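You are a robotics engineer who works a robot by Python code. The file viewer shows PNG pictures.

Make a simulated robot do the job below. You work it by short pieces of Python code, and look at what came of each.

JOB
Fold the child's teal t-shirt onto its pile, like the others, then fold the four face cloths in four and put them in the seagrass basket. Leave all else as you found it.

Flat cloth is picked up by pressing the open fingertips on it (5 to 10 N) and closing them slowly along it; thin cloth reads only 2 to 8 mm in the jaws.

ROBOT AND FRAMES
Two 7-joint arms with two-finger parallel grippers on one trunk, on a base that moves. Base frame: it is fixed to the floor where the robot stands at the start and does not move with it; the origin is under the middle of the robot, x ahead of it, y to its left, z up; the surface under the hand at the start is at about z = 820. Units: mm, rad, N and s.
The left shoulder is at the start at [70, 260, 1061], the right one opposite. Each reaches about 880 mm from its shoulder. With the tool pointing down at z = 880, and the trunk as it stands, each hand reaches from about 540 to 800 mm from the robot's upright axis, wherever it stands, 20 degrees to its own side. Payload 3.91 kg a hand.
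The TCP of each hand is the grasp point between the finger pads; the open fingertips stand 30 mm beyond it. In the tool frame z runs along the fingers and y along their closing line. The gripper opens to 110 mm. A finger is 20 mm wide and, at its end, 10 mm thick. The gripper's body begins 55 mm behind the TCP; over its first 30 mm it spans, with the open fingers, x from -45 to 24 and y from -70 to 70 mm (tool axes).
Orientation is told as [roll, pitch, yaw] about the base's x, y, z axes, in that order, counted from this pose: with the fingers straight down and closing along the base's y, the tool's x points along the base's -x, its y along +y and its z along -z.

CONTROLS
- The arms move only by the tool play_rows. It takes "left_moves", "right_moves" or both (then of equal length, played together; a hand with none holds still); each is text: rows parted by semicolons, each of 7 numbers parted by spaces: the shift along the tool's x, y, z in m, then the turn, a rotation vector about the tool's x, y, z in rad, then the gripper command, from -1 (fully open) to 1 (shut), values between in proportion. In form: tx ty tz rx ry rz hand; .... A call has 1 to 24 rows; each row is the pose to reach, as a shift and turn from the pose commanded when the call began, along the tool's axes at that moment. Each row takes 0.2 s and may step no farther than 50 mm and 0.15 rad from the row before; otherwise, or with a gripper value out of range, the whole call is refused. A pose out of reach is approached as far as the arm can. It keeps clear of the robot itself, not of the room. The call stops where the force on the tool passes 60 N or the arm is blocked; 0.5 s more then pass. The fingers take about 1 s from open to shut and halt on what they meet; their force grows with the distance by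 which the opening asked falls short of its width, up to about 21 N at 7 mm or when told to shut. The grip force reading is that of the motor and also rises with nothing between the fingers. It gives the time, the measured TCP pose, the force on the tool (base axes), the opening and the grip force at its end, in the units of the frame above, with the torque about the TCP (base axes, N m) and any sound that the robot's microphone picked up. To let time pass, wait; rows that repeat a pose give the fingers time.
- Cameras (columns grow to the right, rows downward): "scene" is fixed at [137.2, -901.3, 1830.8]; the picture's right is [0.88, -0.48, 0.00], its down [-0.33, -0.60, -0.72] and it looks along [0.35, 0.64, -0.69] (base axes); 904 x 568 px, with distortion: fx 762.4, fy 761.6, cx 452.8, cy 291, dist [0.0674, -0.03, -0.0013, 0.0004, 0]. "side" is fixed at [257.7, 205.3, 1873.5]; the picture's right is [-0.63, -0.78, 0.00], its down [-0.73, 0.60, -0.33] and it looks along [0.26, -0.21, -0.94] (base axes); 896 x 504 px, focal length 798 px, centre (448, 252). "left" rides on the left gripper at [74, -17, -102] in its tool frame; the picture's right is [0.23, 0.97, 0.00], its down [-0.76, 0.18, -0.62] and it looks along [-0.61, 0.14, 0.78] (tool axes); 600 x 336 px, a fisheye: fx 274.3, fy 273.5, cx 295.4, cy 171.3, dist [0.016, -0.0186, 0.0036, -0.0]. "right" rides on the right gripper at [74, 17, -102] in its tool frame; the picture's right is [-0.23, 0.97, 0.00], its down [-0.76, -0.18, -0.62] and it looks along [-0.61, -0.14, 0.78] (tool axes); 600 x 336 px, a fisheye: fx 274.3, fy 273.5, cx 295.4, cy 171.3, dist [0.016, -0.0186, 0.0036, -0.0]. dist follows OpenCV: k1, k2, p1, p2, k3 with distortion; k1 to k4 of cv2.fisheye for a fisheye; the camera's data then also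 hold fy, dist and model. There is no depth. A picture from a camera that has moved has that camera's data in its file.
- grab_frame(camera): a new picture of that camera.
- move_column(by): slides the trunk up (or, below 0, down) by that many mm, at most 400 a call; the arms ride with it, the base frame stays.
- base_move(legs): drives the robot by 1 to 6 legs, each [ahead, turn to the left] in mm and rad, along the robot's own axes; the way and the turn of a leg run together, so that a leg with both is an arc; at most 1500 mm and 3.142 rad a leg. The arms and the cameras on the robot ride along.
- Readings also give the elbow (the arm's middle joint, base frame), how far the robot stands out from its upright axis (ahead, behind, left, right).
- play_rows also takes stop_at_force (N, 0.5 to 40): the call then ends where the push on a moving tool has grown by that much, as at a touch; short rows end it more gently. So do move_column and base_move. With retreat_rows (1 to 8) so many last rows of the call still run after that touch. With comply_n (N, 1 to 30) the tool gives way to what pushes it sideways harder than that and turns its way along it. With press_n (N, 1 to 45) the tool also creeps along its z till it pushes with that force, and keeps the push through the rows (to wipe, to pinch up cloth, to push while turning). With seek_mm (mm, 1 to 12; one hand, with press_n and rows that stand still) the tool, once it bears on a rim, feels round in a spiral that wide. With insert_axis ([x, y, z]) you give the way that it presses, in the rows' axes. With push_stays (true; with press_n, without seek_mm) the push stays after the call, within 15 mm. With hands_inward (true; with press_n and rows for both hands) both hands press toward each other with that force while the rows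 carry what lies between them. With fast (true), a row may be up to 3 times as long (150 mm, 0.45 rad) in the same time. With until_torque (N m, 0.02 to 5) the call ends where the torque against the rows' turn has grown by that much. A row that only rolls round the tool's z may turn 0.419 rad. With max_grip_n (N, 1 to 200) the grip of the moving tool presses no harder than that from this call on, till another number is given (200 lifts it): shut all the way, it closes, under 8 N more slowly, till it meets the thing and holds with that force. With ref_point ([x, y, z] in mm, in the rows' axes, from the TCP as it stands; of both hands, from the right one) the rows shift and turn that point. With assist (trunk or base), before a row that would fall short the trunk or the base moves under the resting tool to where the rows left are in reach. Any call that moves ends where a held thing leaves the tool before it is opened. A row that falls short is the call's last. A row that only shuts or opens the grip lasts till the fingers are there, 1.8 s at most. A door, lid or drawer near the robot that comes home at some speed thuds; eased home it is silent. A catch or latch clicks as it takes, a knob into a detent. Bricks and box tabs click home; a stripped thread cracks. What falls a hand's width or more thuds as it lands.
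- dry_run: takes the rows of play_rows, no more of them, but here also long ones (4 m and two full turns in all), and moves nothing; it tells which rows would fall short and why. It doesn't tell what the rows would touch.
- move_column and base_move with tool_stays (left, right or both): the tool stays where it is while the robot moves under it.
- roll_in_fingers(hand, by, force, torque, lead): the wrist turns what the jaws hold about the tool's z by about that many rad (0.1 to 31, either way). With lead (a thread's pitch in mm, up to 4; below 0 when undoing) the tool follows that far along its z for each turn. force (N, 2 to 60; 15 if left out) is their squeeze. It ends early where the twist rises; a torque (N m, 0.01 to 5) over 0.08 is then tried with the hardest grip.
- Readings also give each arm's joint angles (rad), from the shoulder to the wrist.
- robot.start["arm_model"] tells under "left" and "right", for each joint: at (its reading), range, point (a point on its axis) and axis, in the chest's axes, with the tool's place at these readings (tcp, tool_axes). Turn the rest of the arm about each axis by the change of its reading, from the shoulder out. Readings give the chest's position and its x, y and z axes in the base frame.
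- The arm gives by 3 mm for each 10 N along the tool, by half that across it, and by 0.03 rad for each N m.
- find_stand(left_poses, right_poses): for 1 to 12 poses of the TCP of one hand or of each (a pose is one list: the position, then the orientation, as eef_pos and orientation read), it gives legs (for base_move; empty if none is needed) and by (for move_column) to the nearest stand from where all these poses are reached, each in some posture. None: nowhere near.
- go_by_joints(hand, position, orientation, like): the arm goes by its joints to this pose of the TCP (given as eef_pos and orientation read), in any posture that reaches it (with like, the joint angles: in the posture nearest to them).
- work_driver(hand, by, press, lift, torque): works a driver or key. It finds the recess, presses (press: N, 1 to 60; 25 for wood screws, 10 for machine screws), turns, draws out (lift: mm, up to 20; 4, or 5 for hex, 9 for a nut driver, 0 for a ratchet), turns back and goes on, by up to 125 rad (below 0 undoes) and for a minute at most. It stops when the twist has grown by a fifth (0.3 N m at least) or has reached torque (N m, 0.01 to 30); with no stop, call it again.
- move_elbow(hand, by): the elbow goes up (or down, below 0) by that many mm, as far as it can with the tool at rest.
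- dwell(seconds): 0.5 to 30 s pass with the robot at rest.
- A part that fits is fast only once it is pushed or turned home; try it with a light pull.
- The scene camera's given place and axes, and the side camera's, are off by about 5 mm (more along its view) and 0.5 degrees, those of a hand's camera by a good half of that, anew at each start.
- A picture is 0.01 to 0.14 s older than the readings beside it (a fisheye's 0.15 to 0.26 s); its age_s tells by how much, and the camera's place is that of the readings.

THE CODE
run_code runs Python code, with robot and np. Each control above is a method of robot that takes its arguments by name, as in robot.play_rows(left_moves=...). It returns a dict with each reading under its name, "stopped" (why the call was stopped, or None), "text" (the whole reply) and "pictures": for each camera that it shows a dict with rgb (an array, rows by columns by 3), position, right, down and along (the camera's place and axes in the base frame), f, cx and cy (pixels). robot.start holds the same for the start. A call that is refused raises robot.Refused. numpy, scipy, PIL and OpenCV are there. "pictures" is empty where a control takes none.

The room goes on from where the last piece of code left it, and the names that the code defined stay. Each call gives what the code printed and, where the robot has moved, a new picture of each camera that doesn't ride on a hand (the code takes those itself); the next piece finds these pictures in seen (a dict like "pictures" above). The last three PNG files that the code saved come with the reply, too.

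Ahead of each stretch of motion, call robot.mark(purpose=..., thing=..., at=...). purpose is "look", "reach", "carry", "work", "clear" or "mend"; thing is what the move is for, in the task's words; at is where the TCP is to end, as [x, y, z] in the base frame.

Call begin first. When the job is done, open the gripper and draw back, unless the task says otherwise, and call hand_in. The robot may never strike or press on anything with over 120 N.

Request:
begin()

```text
The code runs in /workdir/runs/start0.
clock: 0.0
left_eef_pos: [476.2, 417.3, 978.8]
left_orientation: [0.0, 0.0, 0.0]
left_ft_force: [0.0, 0.0, 0.0]
left_ft_torque: [0.0, 0.0, 0.0]
left_opening: 110.0
left_gripper_force: 0.1
left_joint angles: [2.475, 0.826, -2.368, 1.836, -1.363, 0.529, 2.398]
left_elbow: [256.0, 523.0, 1262.0]
right_eef_pos: [381.7, -61.7, 1142.6]
right_orientation: [0.002, -0.002, 0.0]
right_ft_force: [0.0, 0.0, 0.0]
right_ft_torque: [0.0, 0.0, 0.0]
right_opening: 110.0
right_gripper_force: 0.2
right_joint angles: [2.843, 0.115, -2.15, 1.857, -0.738, 1.098, -2.862]
right_elbow: [198.0, -278.0, 1418.0]
trunk travel left (down, up): [-571.0, 369.0]
robot x, y, heading: [1.5, -1.4, 0.0]
stands out: [530.0, 280.0, 610.0, 350.0]
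chest position: [0.2, 0.2, 1061.0]
chest axes: [[1.0, 0.0, -0.0001], [0.0, 1.0, -0.0002], [0.0001, 0.0002, 1.0]]
at 0 s; pictures: scene, side
```

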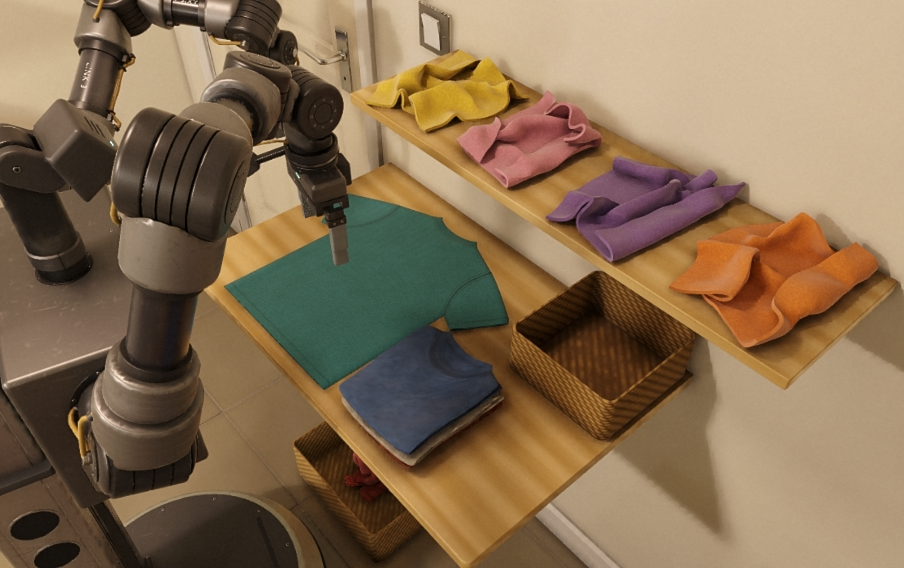

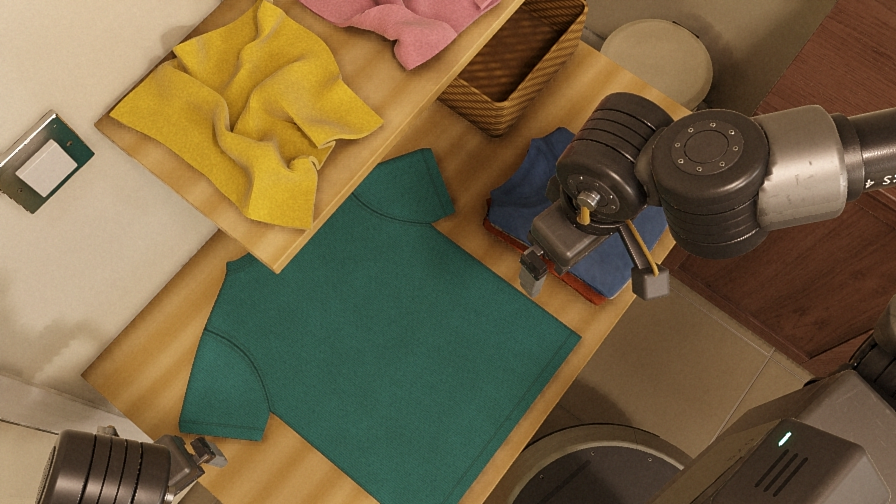

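```python
import cv2, numpy as np
from PIL import Image
print(robot.start.keys())
P0 = robot.start['pictures']
for k,v in P0.items():
    print(k, {a:(b if a!='rgb' else b.shape) for a,b in v.items()})
def save(p,name,box=None,s=2):
    im = p['rgb'] if isinstance(p,dict) else p
    if box: im = im[box[1]:box[3], box[0]:box[2]]
    im = cv2.resize(im,None,fx=s,fy=s,interpolation=cv2.INTER_CUBIC)
    Image.fromarray(im).save(name)
L=robot.grab_frame(camera='left'); R=robot.grab_frame(camera='right')
print(L['text']); print(L.keys())
save(P0['scene'],'scene.png',s=2)
save(L['pictures']['left'],'l.png'); save(R['pictures']['right'],'r.png')
print(robot.start['arm_model'])
```

```text
dict_keys(['stopped', 'text', 'clock', 'left_eef_pos', 'left_orientation', 'left_ft_force', 'left_ft_torque', 'left_opening', 'left_gripper_force', 'left_joint angles', 'left_elbow', 'right_eef_pos', 'right_orientation', 'right_ft_force', 'right_ft_torque', 'right_opening', 'right_gripper_force', 'right_joint angles', 'right_elbow', 'trunk travel left (down, up)', 'robot x, y, heading', 'stands out', 'chest position', 'chest axes', 'pictures', 'arm_model'])
scene {'position': array([ 137.2, -901.3, 1830.8]), 'right': array([ 0.8775, -0.4795,  0.    ]), 'down': array([-0.3304, -0.6047, -0.7247]), 'along': array([ 0.3475,  0.6359, -0.6891]), 'f': 762.4, 'cx': 452.8, 'cy': 291.0, 'fy': 761.6, 'dist': array([ 0.0674, -0.03  , -0.0013,  0.0004,  0.    ]), 'model': 'radial', 'age_s': 0.1, 'rgb': (568, 904, 3)}
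right {'position': array([ 307.6,  -45. , 1245.3]), 'right': array([0.2258, 0.9741, 0.0025]), 'down': array([ 0.7603, -0.1779,  0.6247]), 'along': array([ 0.609 , -0.1391, -0.7809]), 'f': 274.3, 'cx': 295.4, 'cy': 171.3, 'fy': 273.5, 'dist': array([ 0.016 , -0.0186,  0.0036, -0.    ]), 'model': 'fisheye', 'age_s': 0.175, 'rgb': (336, 600, 3)}
left {'position': array([ 402.7,  400. , 1081.9]), 'right': array([-0.2281,  0.9736,  0.    ]), 'down': array([0.7609, 0.1783, 0.6238]), 'along': array([ 0.6074,  0.1424, -0.7816]), 'f': 274.3, 'cx': 295.4, 'cy': 171.3, 'fy': 273.5, 'dist': array([ 0.016 , -0.0186,  0.0036, -0.    ]), 'model': 'fisheye', 'age_s': 0.229, 'rgb': (336, 600, 3)}
side {'position': array([ 257.7,  205.3, 1873.5]), 'right': array([-0.631 , -0.7758,  0.    ]), 'down': array([-0.7326,  0.5959, -0.329 ]), 'along': array([ 0.2553, -0.2076, -0.9443]), 'f': 798.5, 'cx': 448.0, 'cy': 252.0, 'age_s': 0.127, 'rgb': (504, 896, 3)}
taken
dict_keys(['stopped', 'text', 'taken', 'pictures'])
{'left': {'at': [2.47523, 0.82519, -2.36876, 1.83626, -1.3624, 0.52849, 2.39843], 'range': [[-1.15192, 2.96706], [-0.40143, 2.56563], [-2.56563, 2.56563], [0.03491, 2.51327], [-1.46608, 1.46608], [-2.00713, 2.00713], [-3.00197, 3.00197]], 'point': [[69.9, 187.6, 0.1], [69.9, 260.0, 0.1], [117.5, 343.4, 60.7], [255.8, 523.2, 200.8], [447.0, 390.6, 175.1], [475.8, 417.0, 108.2], [475.9, 417.0, 53.2]], 'axis': [[0.0, -1.0, -0.0002], [-0.7861, -0.0001, 0.6181], [-0.4193, -0.7346, -0.5335], [0.2237, 0.4859, -0.8449], [-0.6355, -0.5846, -0.5044], [-0.6767, 0.7362, -0.0007], [-0.0006, 0.0004, 1.0]], 'slides': [False, False, False, False, False, False, False], 'tcp': [476.0, 416.9, -81.8], 'tool_axes': [[-1.0, -0.0001, -0.0006], [-0.0001, 1.0, -0.0004], [0.0006, -0.0004, -1.0]]}, 'right': {'at':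 [2.84279, 0.11502, -2.15025, 1.85773, -0.73862, 1.09711, -2.86147], 'range': [[-1.15192, 2.96706], [-0.40143, 2.56563], [-2.56563, 2.56563], [0.03491, 2.51327], [-1.46608, 1.46608], [-2.00713, 2.00713], [-3.00197, 3.00197]], 'point': [[69.9, -188.0, 0.1], [69.9, -260.3, 0.0], [103.0, -273.4, 107.8], [197.6, -278.0, 357.2], [314.7, -81.6, 307.0], [381.0, -62.4, 271.8], [381.1, -62.3, 216.8]], 'axis': [[0.0, -1.0, -0.0002], [0.9557, 0.0, -0.2942], [0.2923, -0.1148, 0.9494], [-0.7813, 0.5439, 0.3063], [0.4364, 0.1251, 0.891], [-0.2773, 0.9608, 0.0009], [0.0021, 0.0015, -1.0]], 'slides': [False, False, False, False, False, False, False], 'tcp': [381.4, -62.1, 81.8], 'tool_axes': [[-1.0, -0.0008, -0.0021], [-0.0008, 1.0, 0.0015], [0.0021, 0.0015, -1.0]]}}
at 0 s; pictures: scene.png, l.png, r.png
```

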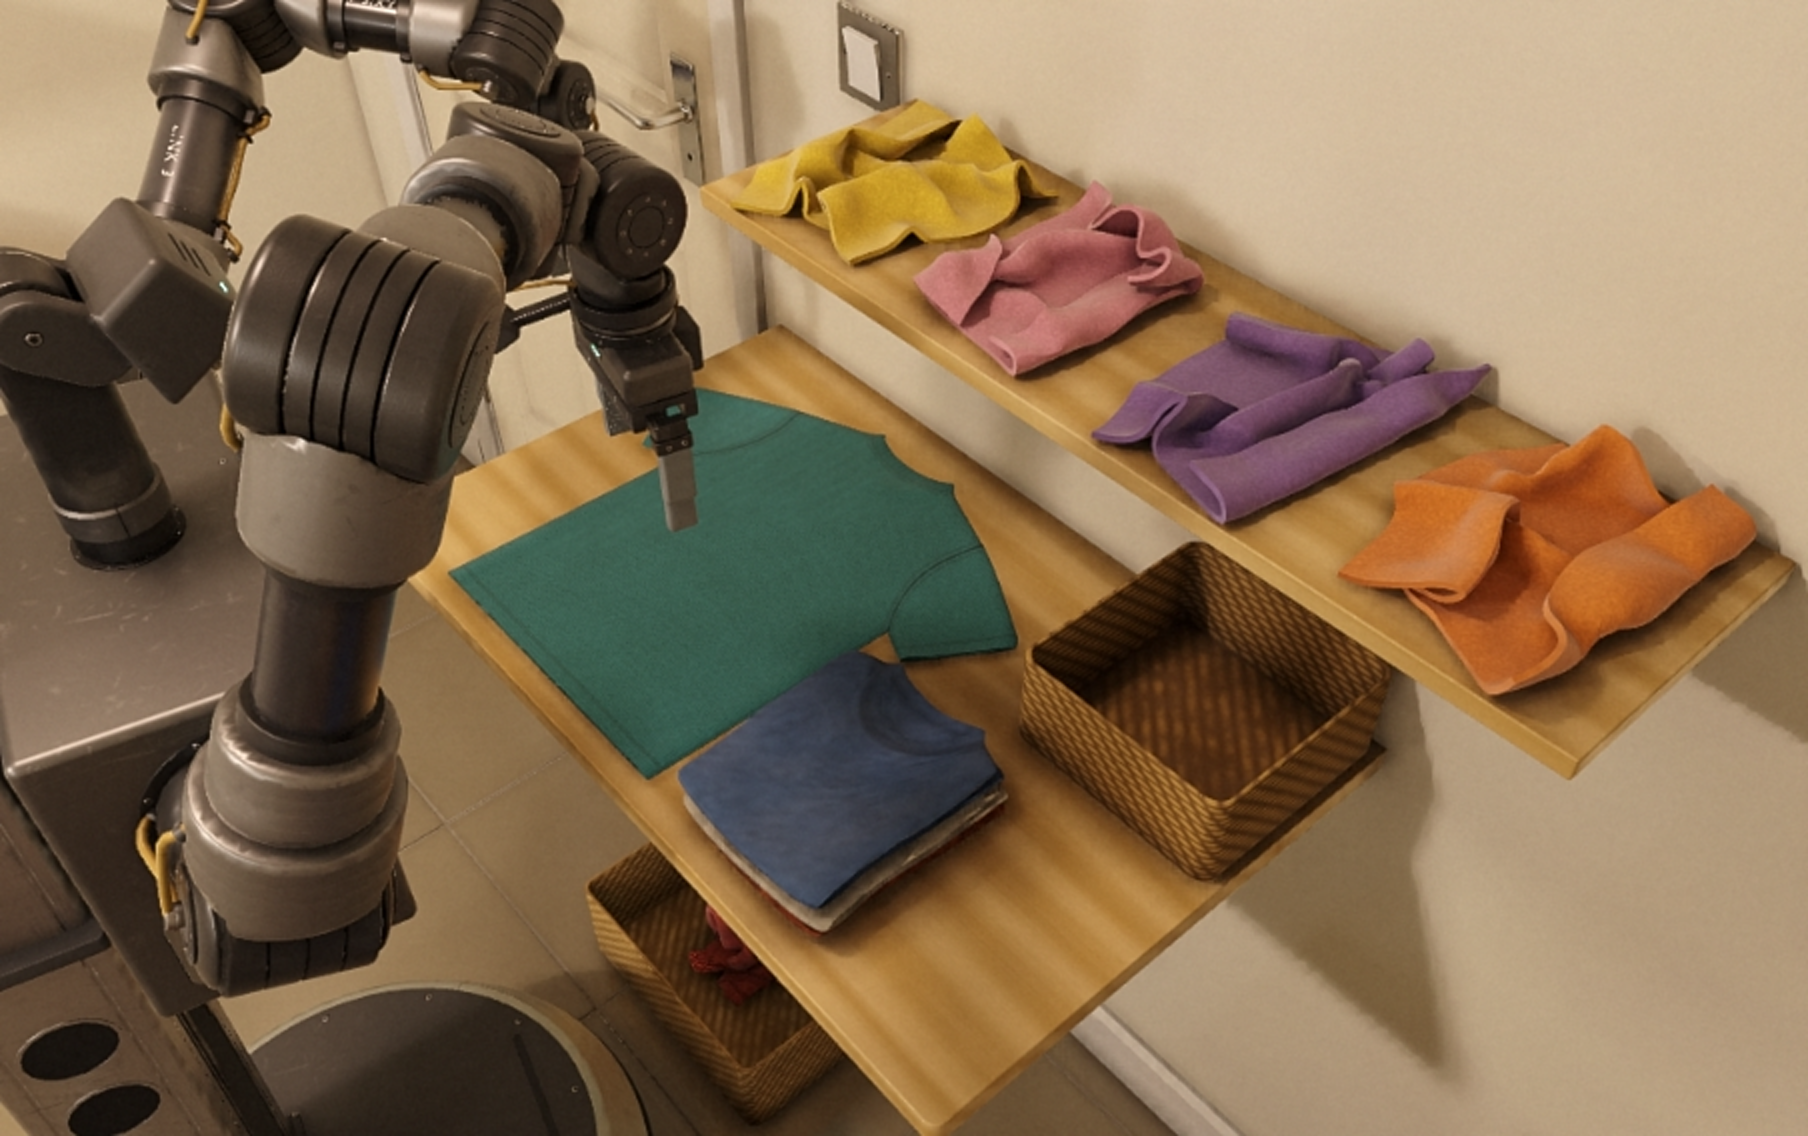

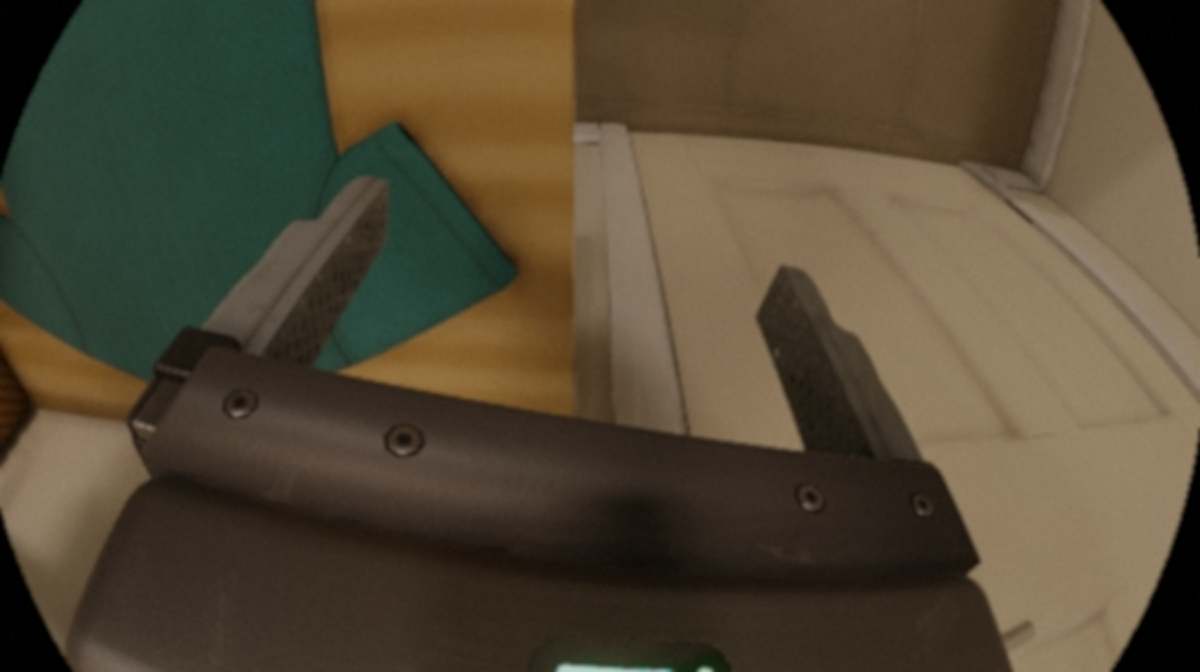

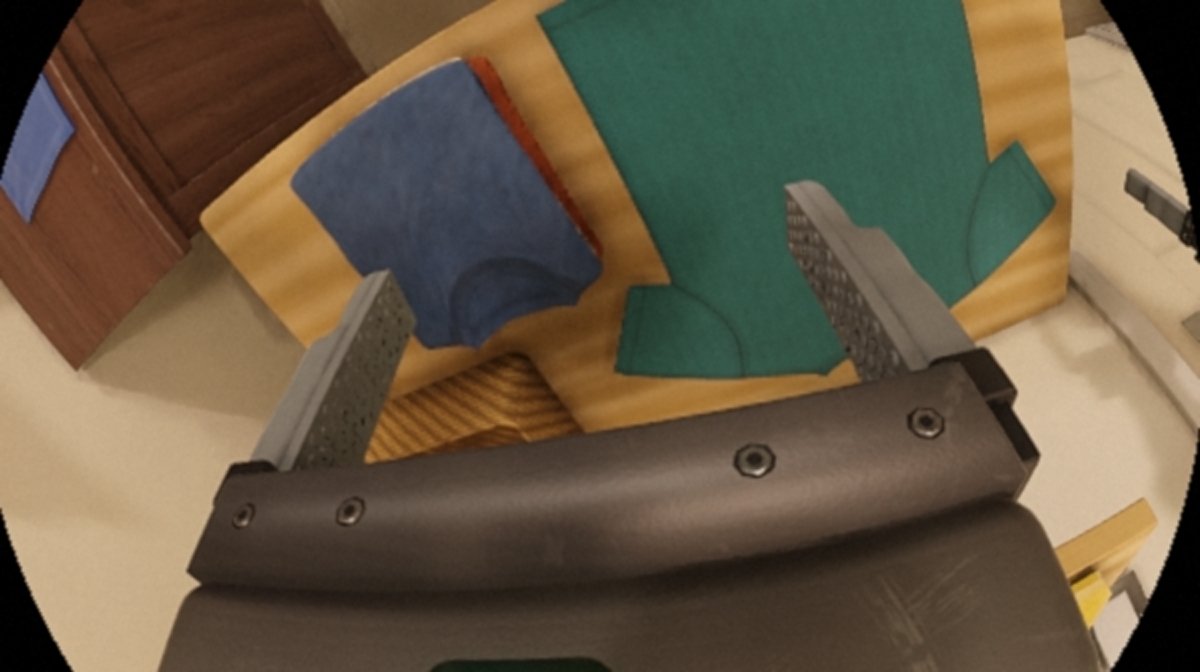

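```python
def ray(p,u,v):
    fx=p['f']; fy=p.get('fy',fx); K=np.array([[fx,0,p['cx']],[0,fy,p['cy']],[0,0,1.]])
    pt=np.array([[[u,v]]],float)
    m=p.get('model')
    if m=='fisheye':
        xd=(u-p['cx'])/fx; yd=(v-p['cy'])/fy; td=np.hypot(xd,yd); k=p['dist']; t=td
        for i in range(20):
            f=t*(1+k[0]*t**2+k[1]*t**4+k[2]*t**6+k[3]*t**8)-td
            df=1+3*k[0]*t**2+5*k[1]*t**4+7*k[2]*t**6+9*k[3]*t**8
            t-=f/df
        s=np.sin(t)/max(td,1e-9); c=np.array([xd*s,yd*s,np.cos(t)])
    elif m=='radial':
        x,y=cv2.undistortPoints(pt,K,np.array(p['dist']))[0,0]; c=np.array([x,y,1])
    else:
        c=np.array([(u-p['cx'])/fx,(v-p['cy'])/fy,1])
    d=c[0]*np.array(p['right'])+c[1]*np.array(p['down'])+c[2]*np.array(p['along'])
    return np.array(p['position'],float), d/np.linalg.norm(d)
def onz(p,u,v,z):
    o,d=ray(p,u,v); return o+d*(z-o[2])/d[2]
def proj(p,X):
    X=np.atleast_2d(np.array(X,float))-np.array(p['position'])
    c=np.stack([X@np.array(p['right']),X@np.array(p['down']),X@np.array(p['along'])],-1)
    fx=p['f']; fy=p.get('fy',fx); m=p.get('model')
    if m=='fisheye':
        r=np.hypot(c[:,0],c[:,1]); t=np.arctan2(r,c[:,2]); k=p['dist']
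        td=t*(1+k[0]*t**2+k[1]*t**4+k[2]*t**6+k[3]*t**8); s=td/np.maximum(r,1e-9)
        x=c[:,0]*s; y=c[:,1]*s
    else:
        x=c[:,0]/c[:,2]; y=c[:,1]/c[:,2]
        if m=='radial':
            k1,k2,p1,p2,k3=p['dist']; r2=x*x+y*y; g=1+k1*r2+k2*r2**2+k3*r2**3
            x,y=x*g+2*p1*x*y+p2*(r2+2*x*x), y*g+p1*(r2+2*y*y)+2*p2*x*y
    return np.stack([x*fx+p['cx'],y*fy+p['cy']],-1)
def tri(*obs):
    A=np.zeros((3,3)); b=np.zeros(3); rs=[]
    for p,u,v in obs:
        o,d=ray(p,u,v); M=np.eye(3)-np.outer(d,d); A+=M; b+=M@o; rs.append((o,M))
    X=np.linalg.solve(A,b)
    return X.round(1), [round(float(np.linalg.norm(M@(X-o))),1) for o,M in rs]
def ortho(p,z,x0,x1,y0,y1,s=1.0,grid=50,name=None):
    # up = +x, left = +y
    xs=np.arange(x1,x0,-1/s); ys=np.arange(y1,y0,-1/s)
    XX,YY=np.meshgrid(xs,ys,indexing='ij')
    uv=proj(p,np.stack([XX.ravel(),YY.ravel(),np.full(XX.size,z)],-1)).reshape(*XX.shape,2).astype(np.float32)
    im=cv2.remap(p['rgb'],uv[...,0],uv[...,1],cv2.INTER_CUBIC)
    im=np.ascontiguousarray(im)
    if grid:
        ov=im.copy()
        for x in range(int(np.ceil(x0/grid))*grid,int(x1)+1,grid):
            r=int(round((x1-x)*s)); cv2.line(ov,(0,r),(im.shape[1],r),(255,255,255),1)
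        for y in range(int(np.ceil(y0/grid))*grid,int(y1)+1,grid):
            c=int(round((y1-y)*s)); cv2.line(ov,(c,0),(c,im.shape[0]),(255,255,255),1)
        im=cv2.addWeighted(ov,0.25,im,0.75,0)
        for x in range(int(np.ceil(x0/grid))*grid,int(x1)+1,grid):
            r=int(round((x1-x)*s)); cv2.putText(im,str(x),(2,r-2),0,0.42,(255,255,255),1,cv2.LINE_AA)
        for y in range(int(np.ceil(y0/grid))*grid,int(y1)+1,grid):
            c=int(round((y1-y)*s)); cv2.putText(im,str(y),(c+2,12),0,0.42,(255,255,255),1,cv2.LINE_AA)
    if name: Image.fromarray(im).save(name)
    return im
np.set_printoptions(suppress=True,precision=1,linewidth=150)
sc,sd=P0['scene'],P0['side']; rr=R['pictures']['right']; ll=L['pictures']['left']
print('hem R',tri((sc,324.5,388.5),(sd,581,338),(rr,269,8.5)))
print('sleeve R tip',tri((sc,508.5,323),(sd,431,148),(rr,308,185.5)))
print('sleeve R low',tri((sc,450,330),(sd,454,214),(rr,315,143)))
print('counter back left',tri((sc,389,163),(sd,82,375)))
print('shelf front left',tri((sc,350.5,94),(sd,277,272)))
print('shelf back left',tri((sc,456,50),(sd,94,124)))
print('yellow corner',tri((sc,367,103),(sd,312,229)),tri((sc,426,131),(sd,383,123)))
print('pink corner',tri((sc,507,188),(sd,410,70)))
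save(sd,'side.png')
```

```text
hem R (array([334.5, -86.2, 833.6]), [4.1, 2.3, 3.4])
sleeve R tip (array([ 682. , -104.2,  828.9]), [7.9, 3.0, 5.9])
sleeve R low (array([581.2, -68.1, 829.4]), [6.8, 2.8, 4.7])
counter back left (array([709.3, 454.3, 839.9]), [2.9, 2.9])
shelf front left (array([ 531.6,  185.4, 1190. ]), [6.5, 6.5])
shelf back left (array([ 761.8,  236.2, 1191.5]), [4.0, 4.0])
yellow corner (array([ 541.6,  137.3, 1195.6]), [5.2, 5.2]) (array([ 588.3,   20.2, 1193.2]), [5.6, 5.6])
pink corner (array([ 674.6,  -70.3, 1106. ]), [15.8, 15.8])
at 0 s; pictures: side.png
```

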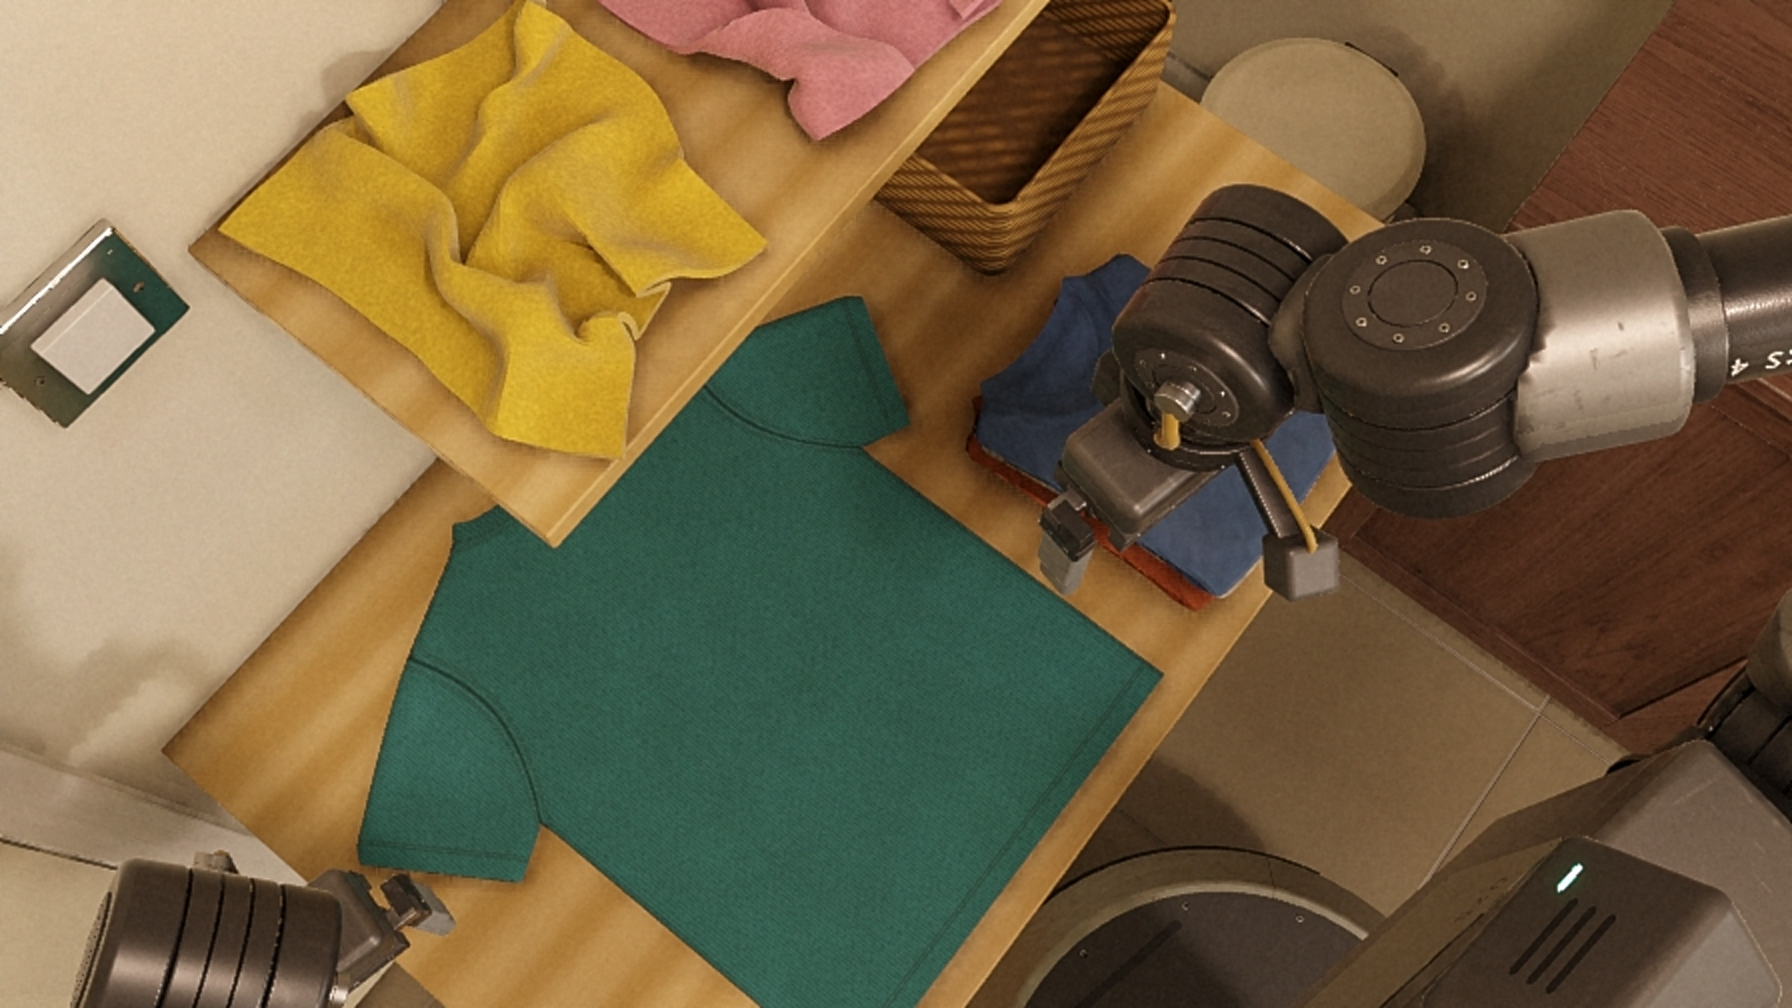

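```python
a=ortho(sc,822,250,900,-650,520,1.3,name='o1.png')
b=ortho(sd,822,250,900,-650,520,1.3,name='o2.png')
c=ortho(rr,822,250,900,-650,520,1.3,name='o3.png')
```

```text
at 0 s; pictures: o1.png, o2.png, o3.png
```

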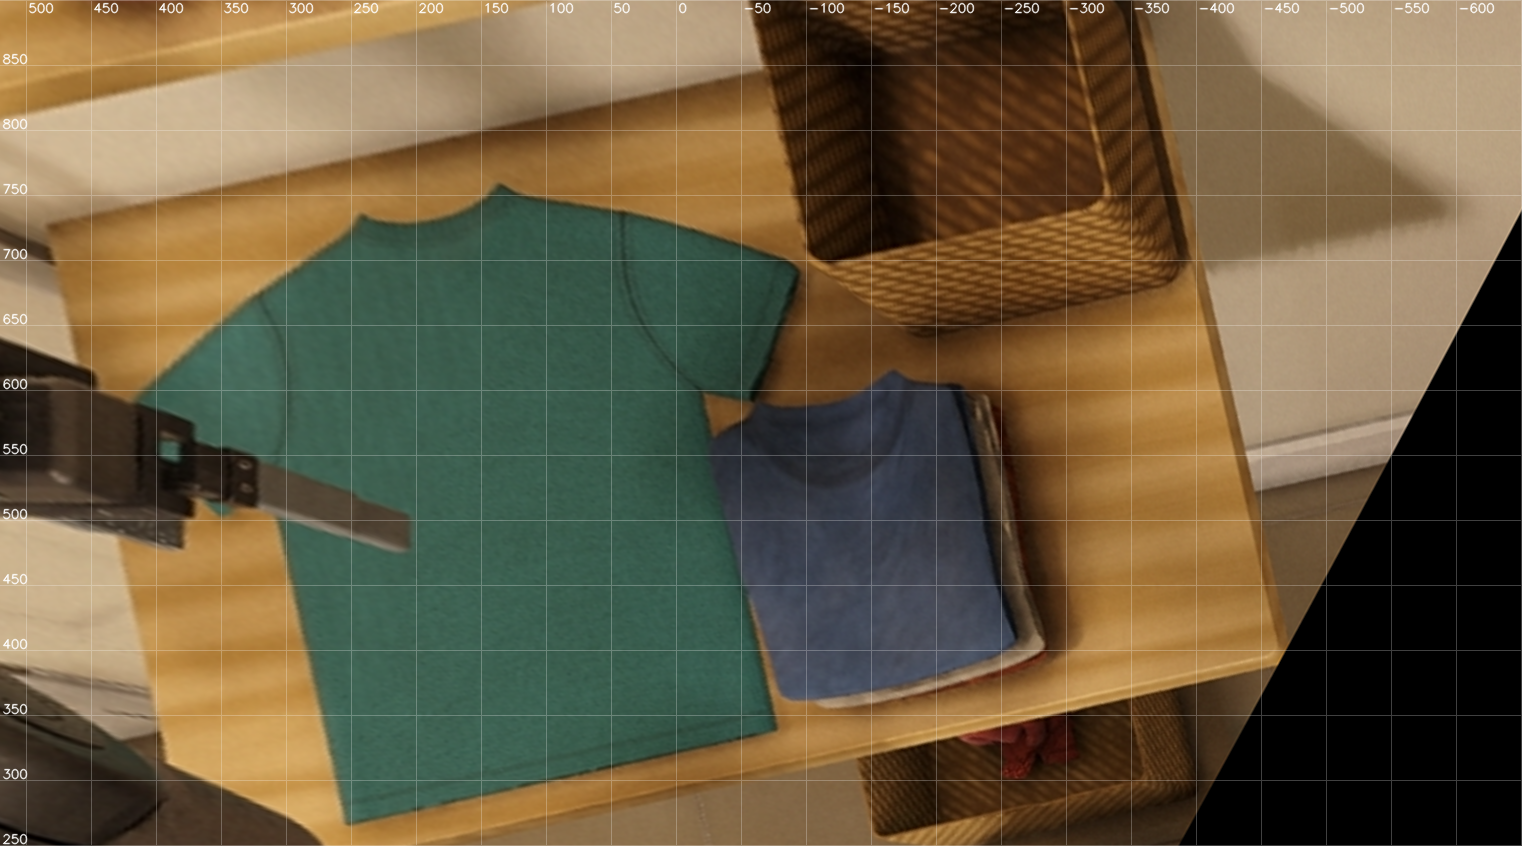

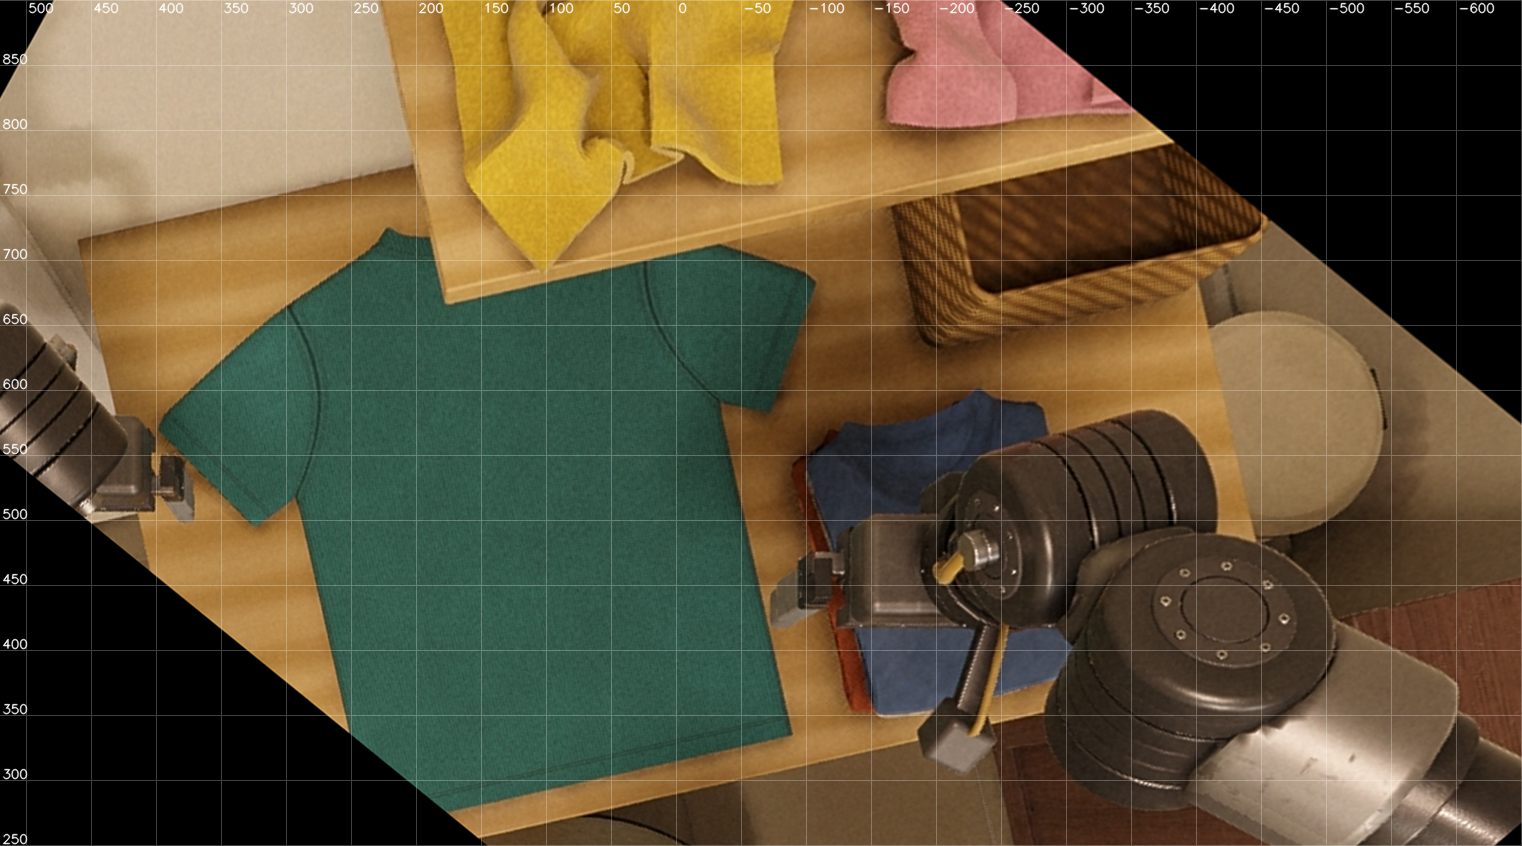

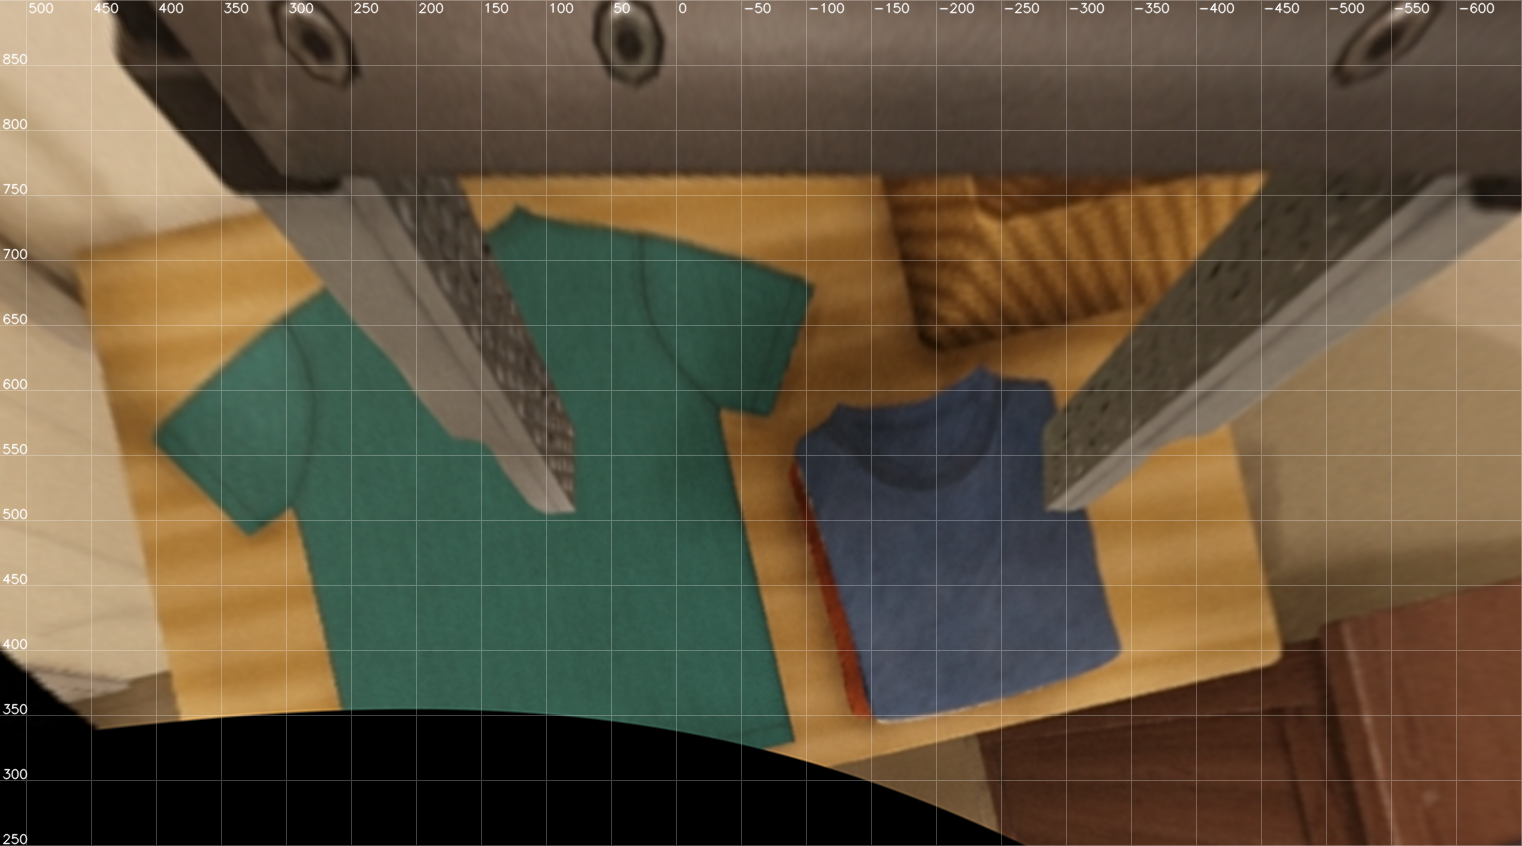

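```python
import time
save(sc,'a.png',box=(280,250,720,568),s=4)
save(sc,'b.png',box=(340,30,640,210),s=5)
save(sc,'c.png',box=(530,130,904,400),s=4)
r=robot.dry_run(right_moves="0 0 0.25 0 0 0 -1")
print(r)
r=robot.dry_run(right_moves="-0.2 0 0.25 0 0 0 -1")
print(r)
print([m for m in dir(robot) if not m.startswith('_')])
```

```text
{'stopped': None, 'text': 'every row is in reach', 'every row is in reach': '', 'pictures': {}}
{'stopped': None, 'text': 'right hand would fall short: row 1 (row 1: joint 3, 7 at its end (1 is at the shoulder); short by 21.0 mm and 0.0 rad; another posture of the arm reaches the last pose; with assist the robot looks for a place from which the rows are in reach)', 'right hand would fall short': 'row 1 (row 1: joint 3, 7 at its end (1 is at the shoulder); short by 21.0 mm and 0.0 rad; another posture of the arm reaches the last pose; with assist the robot looks for a place from which the rows are in reach)', 'pictures': {}}
['Refused', 'start']
at 0 s; pictures: scene, side, a.png, b.png, c.png
```

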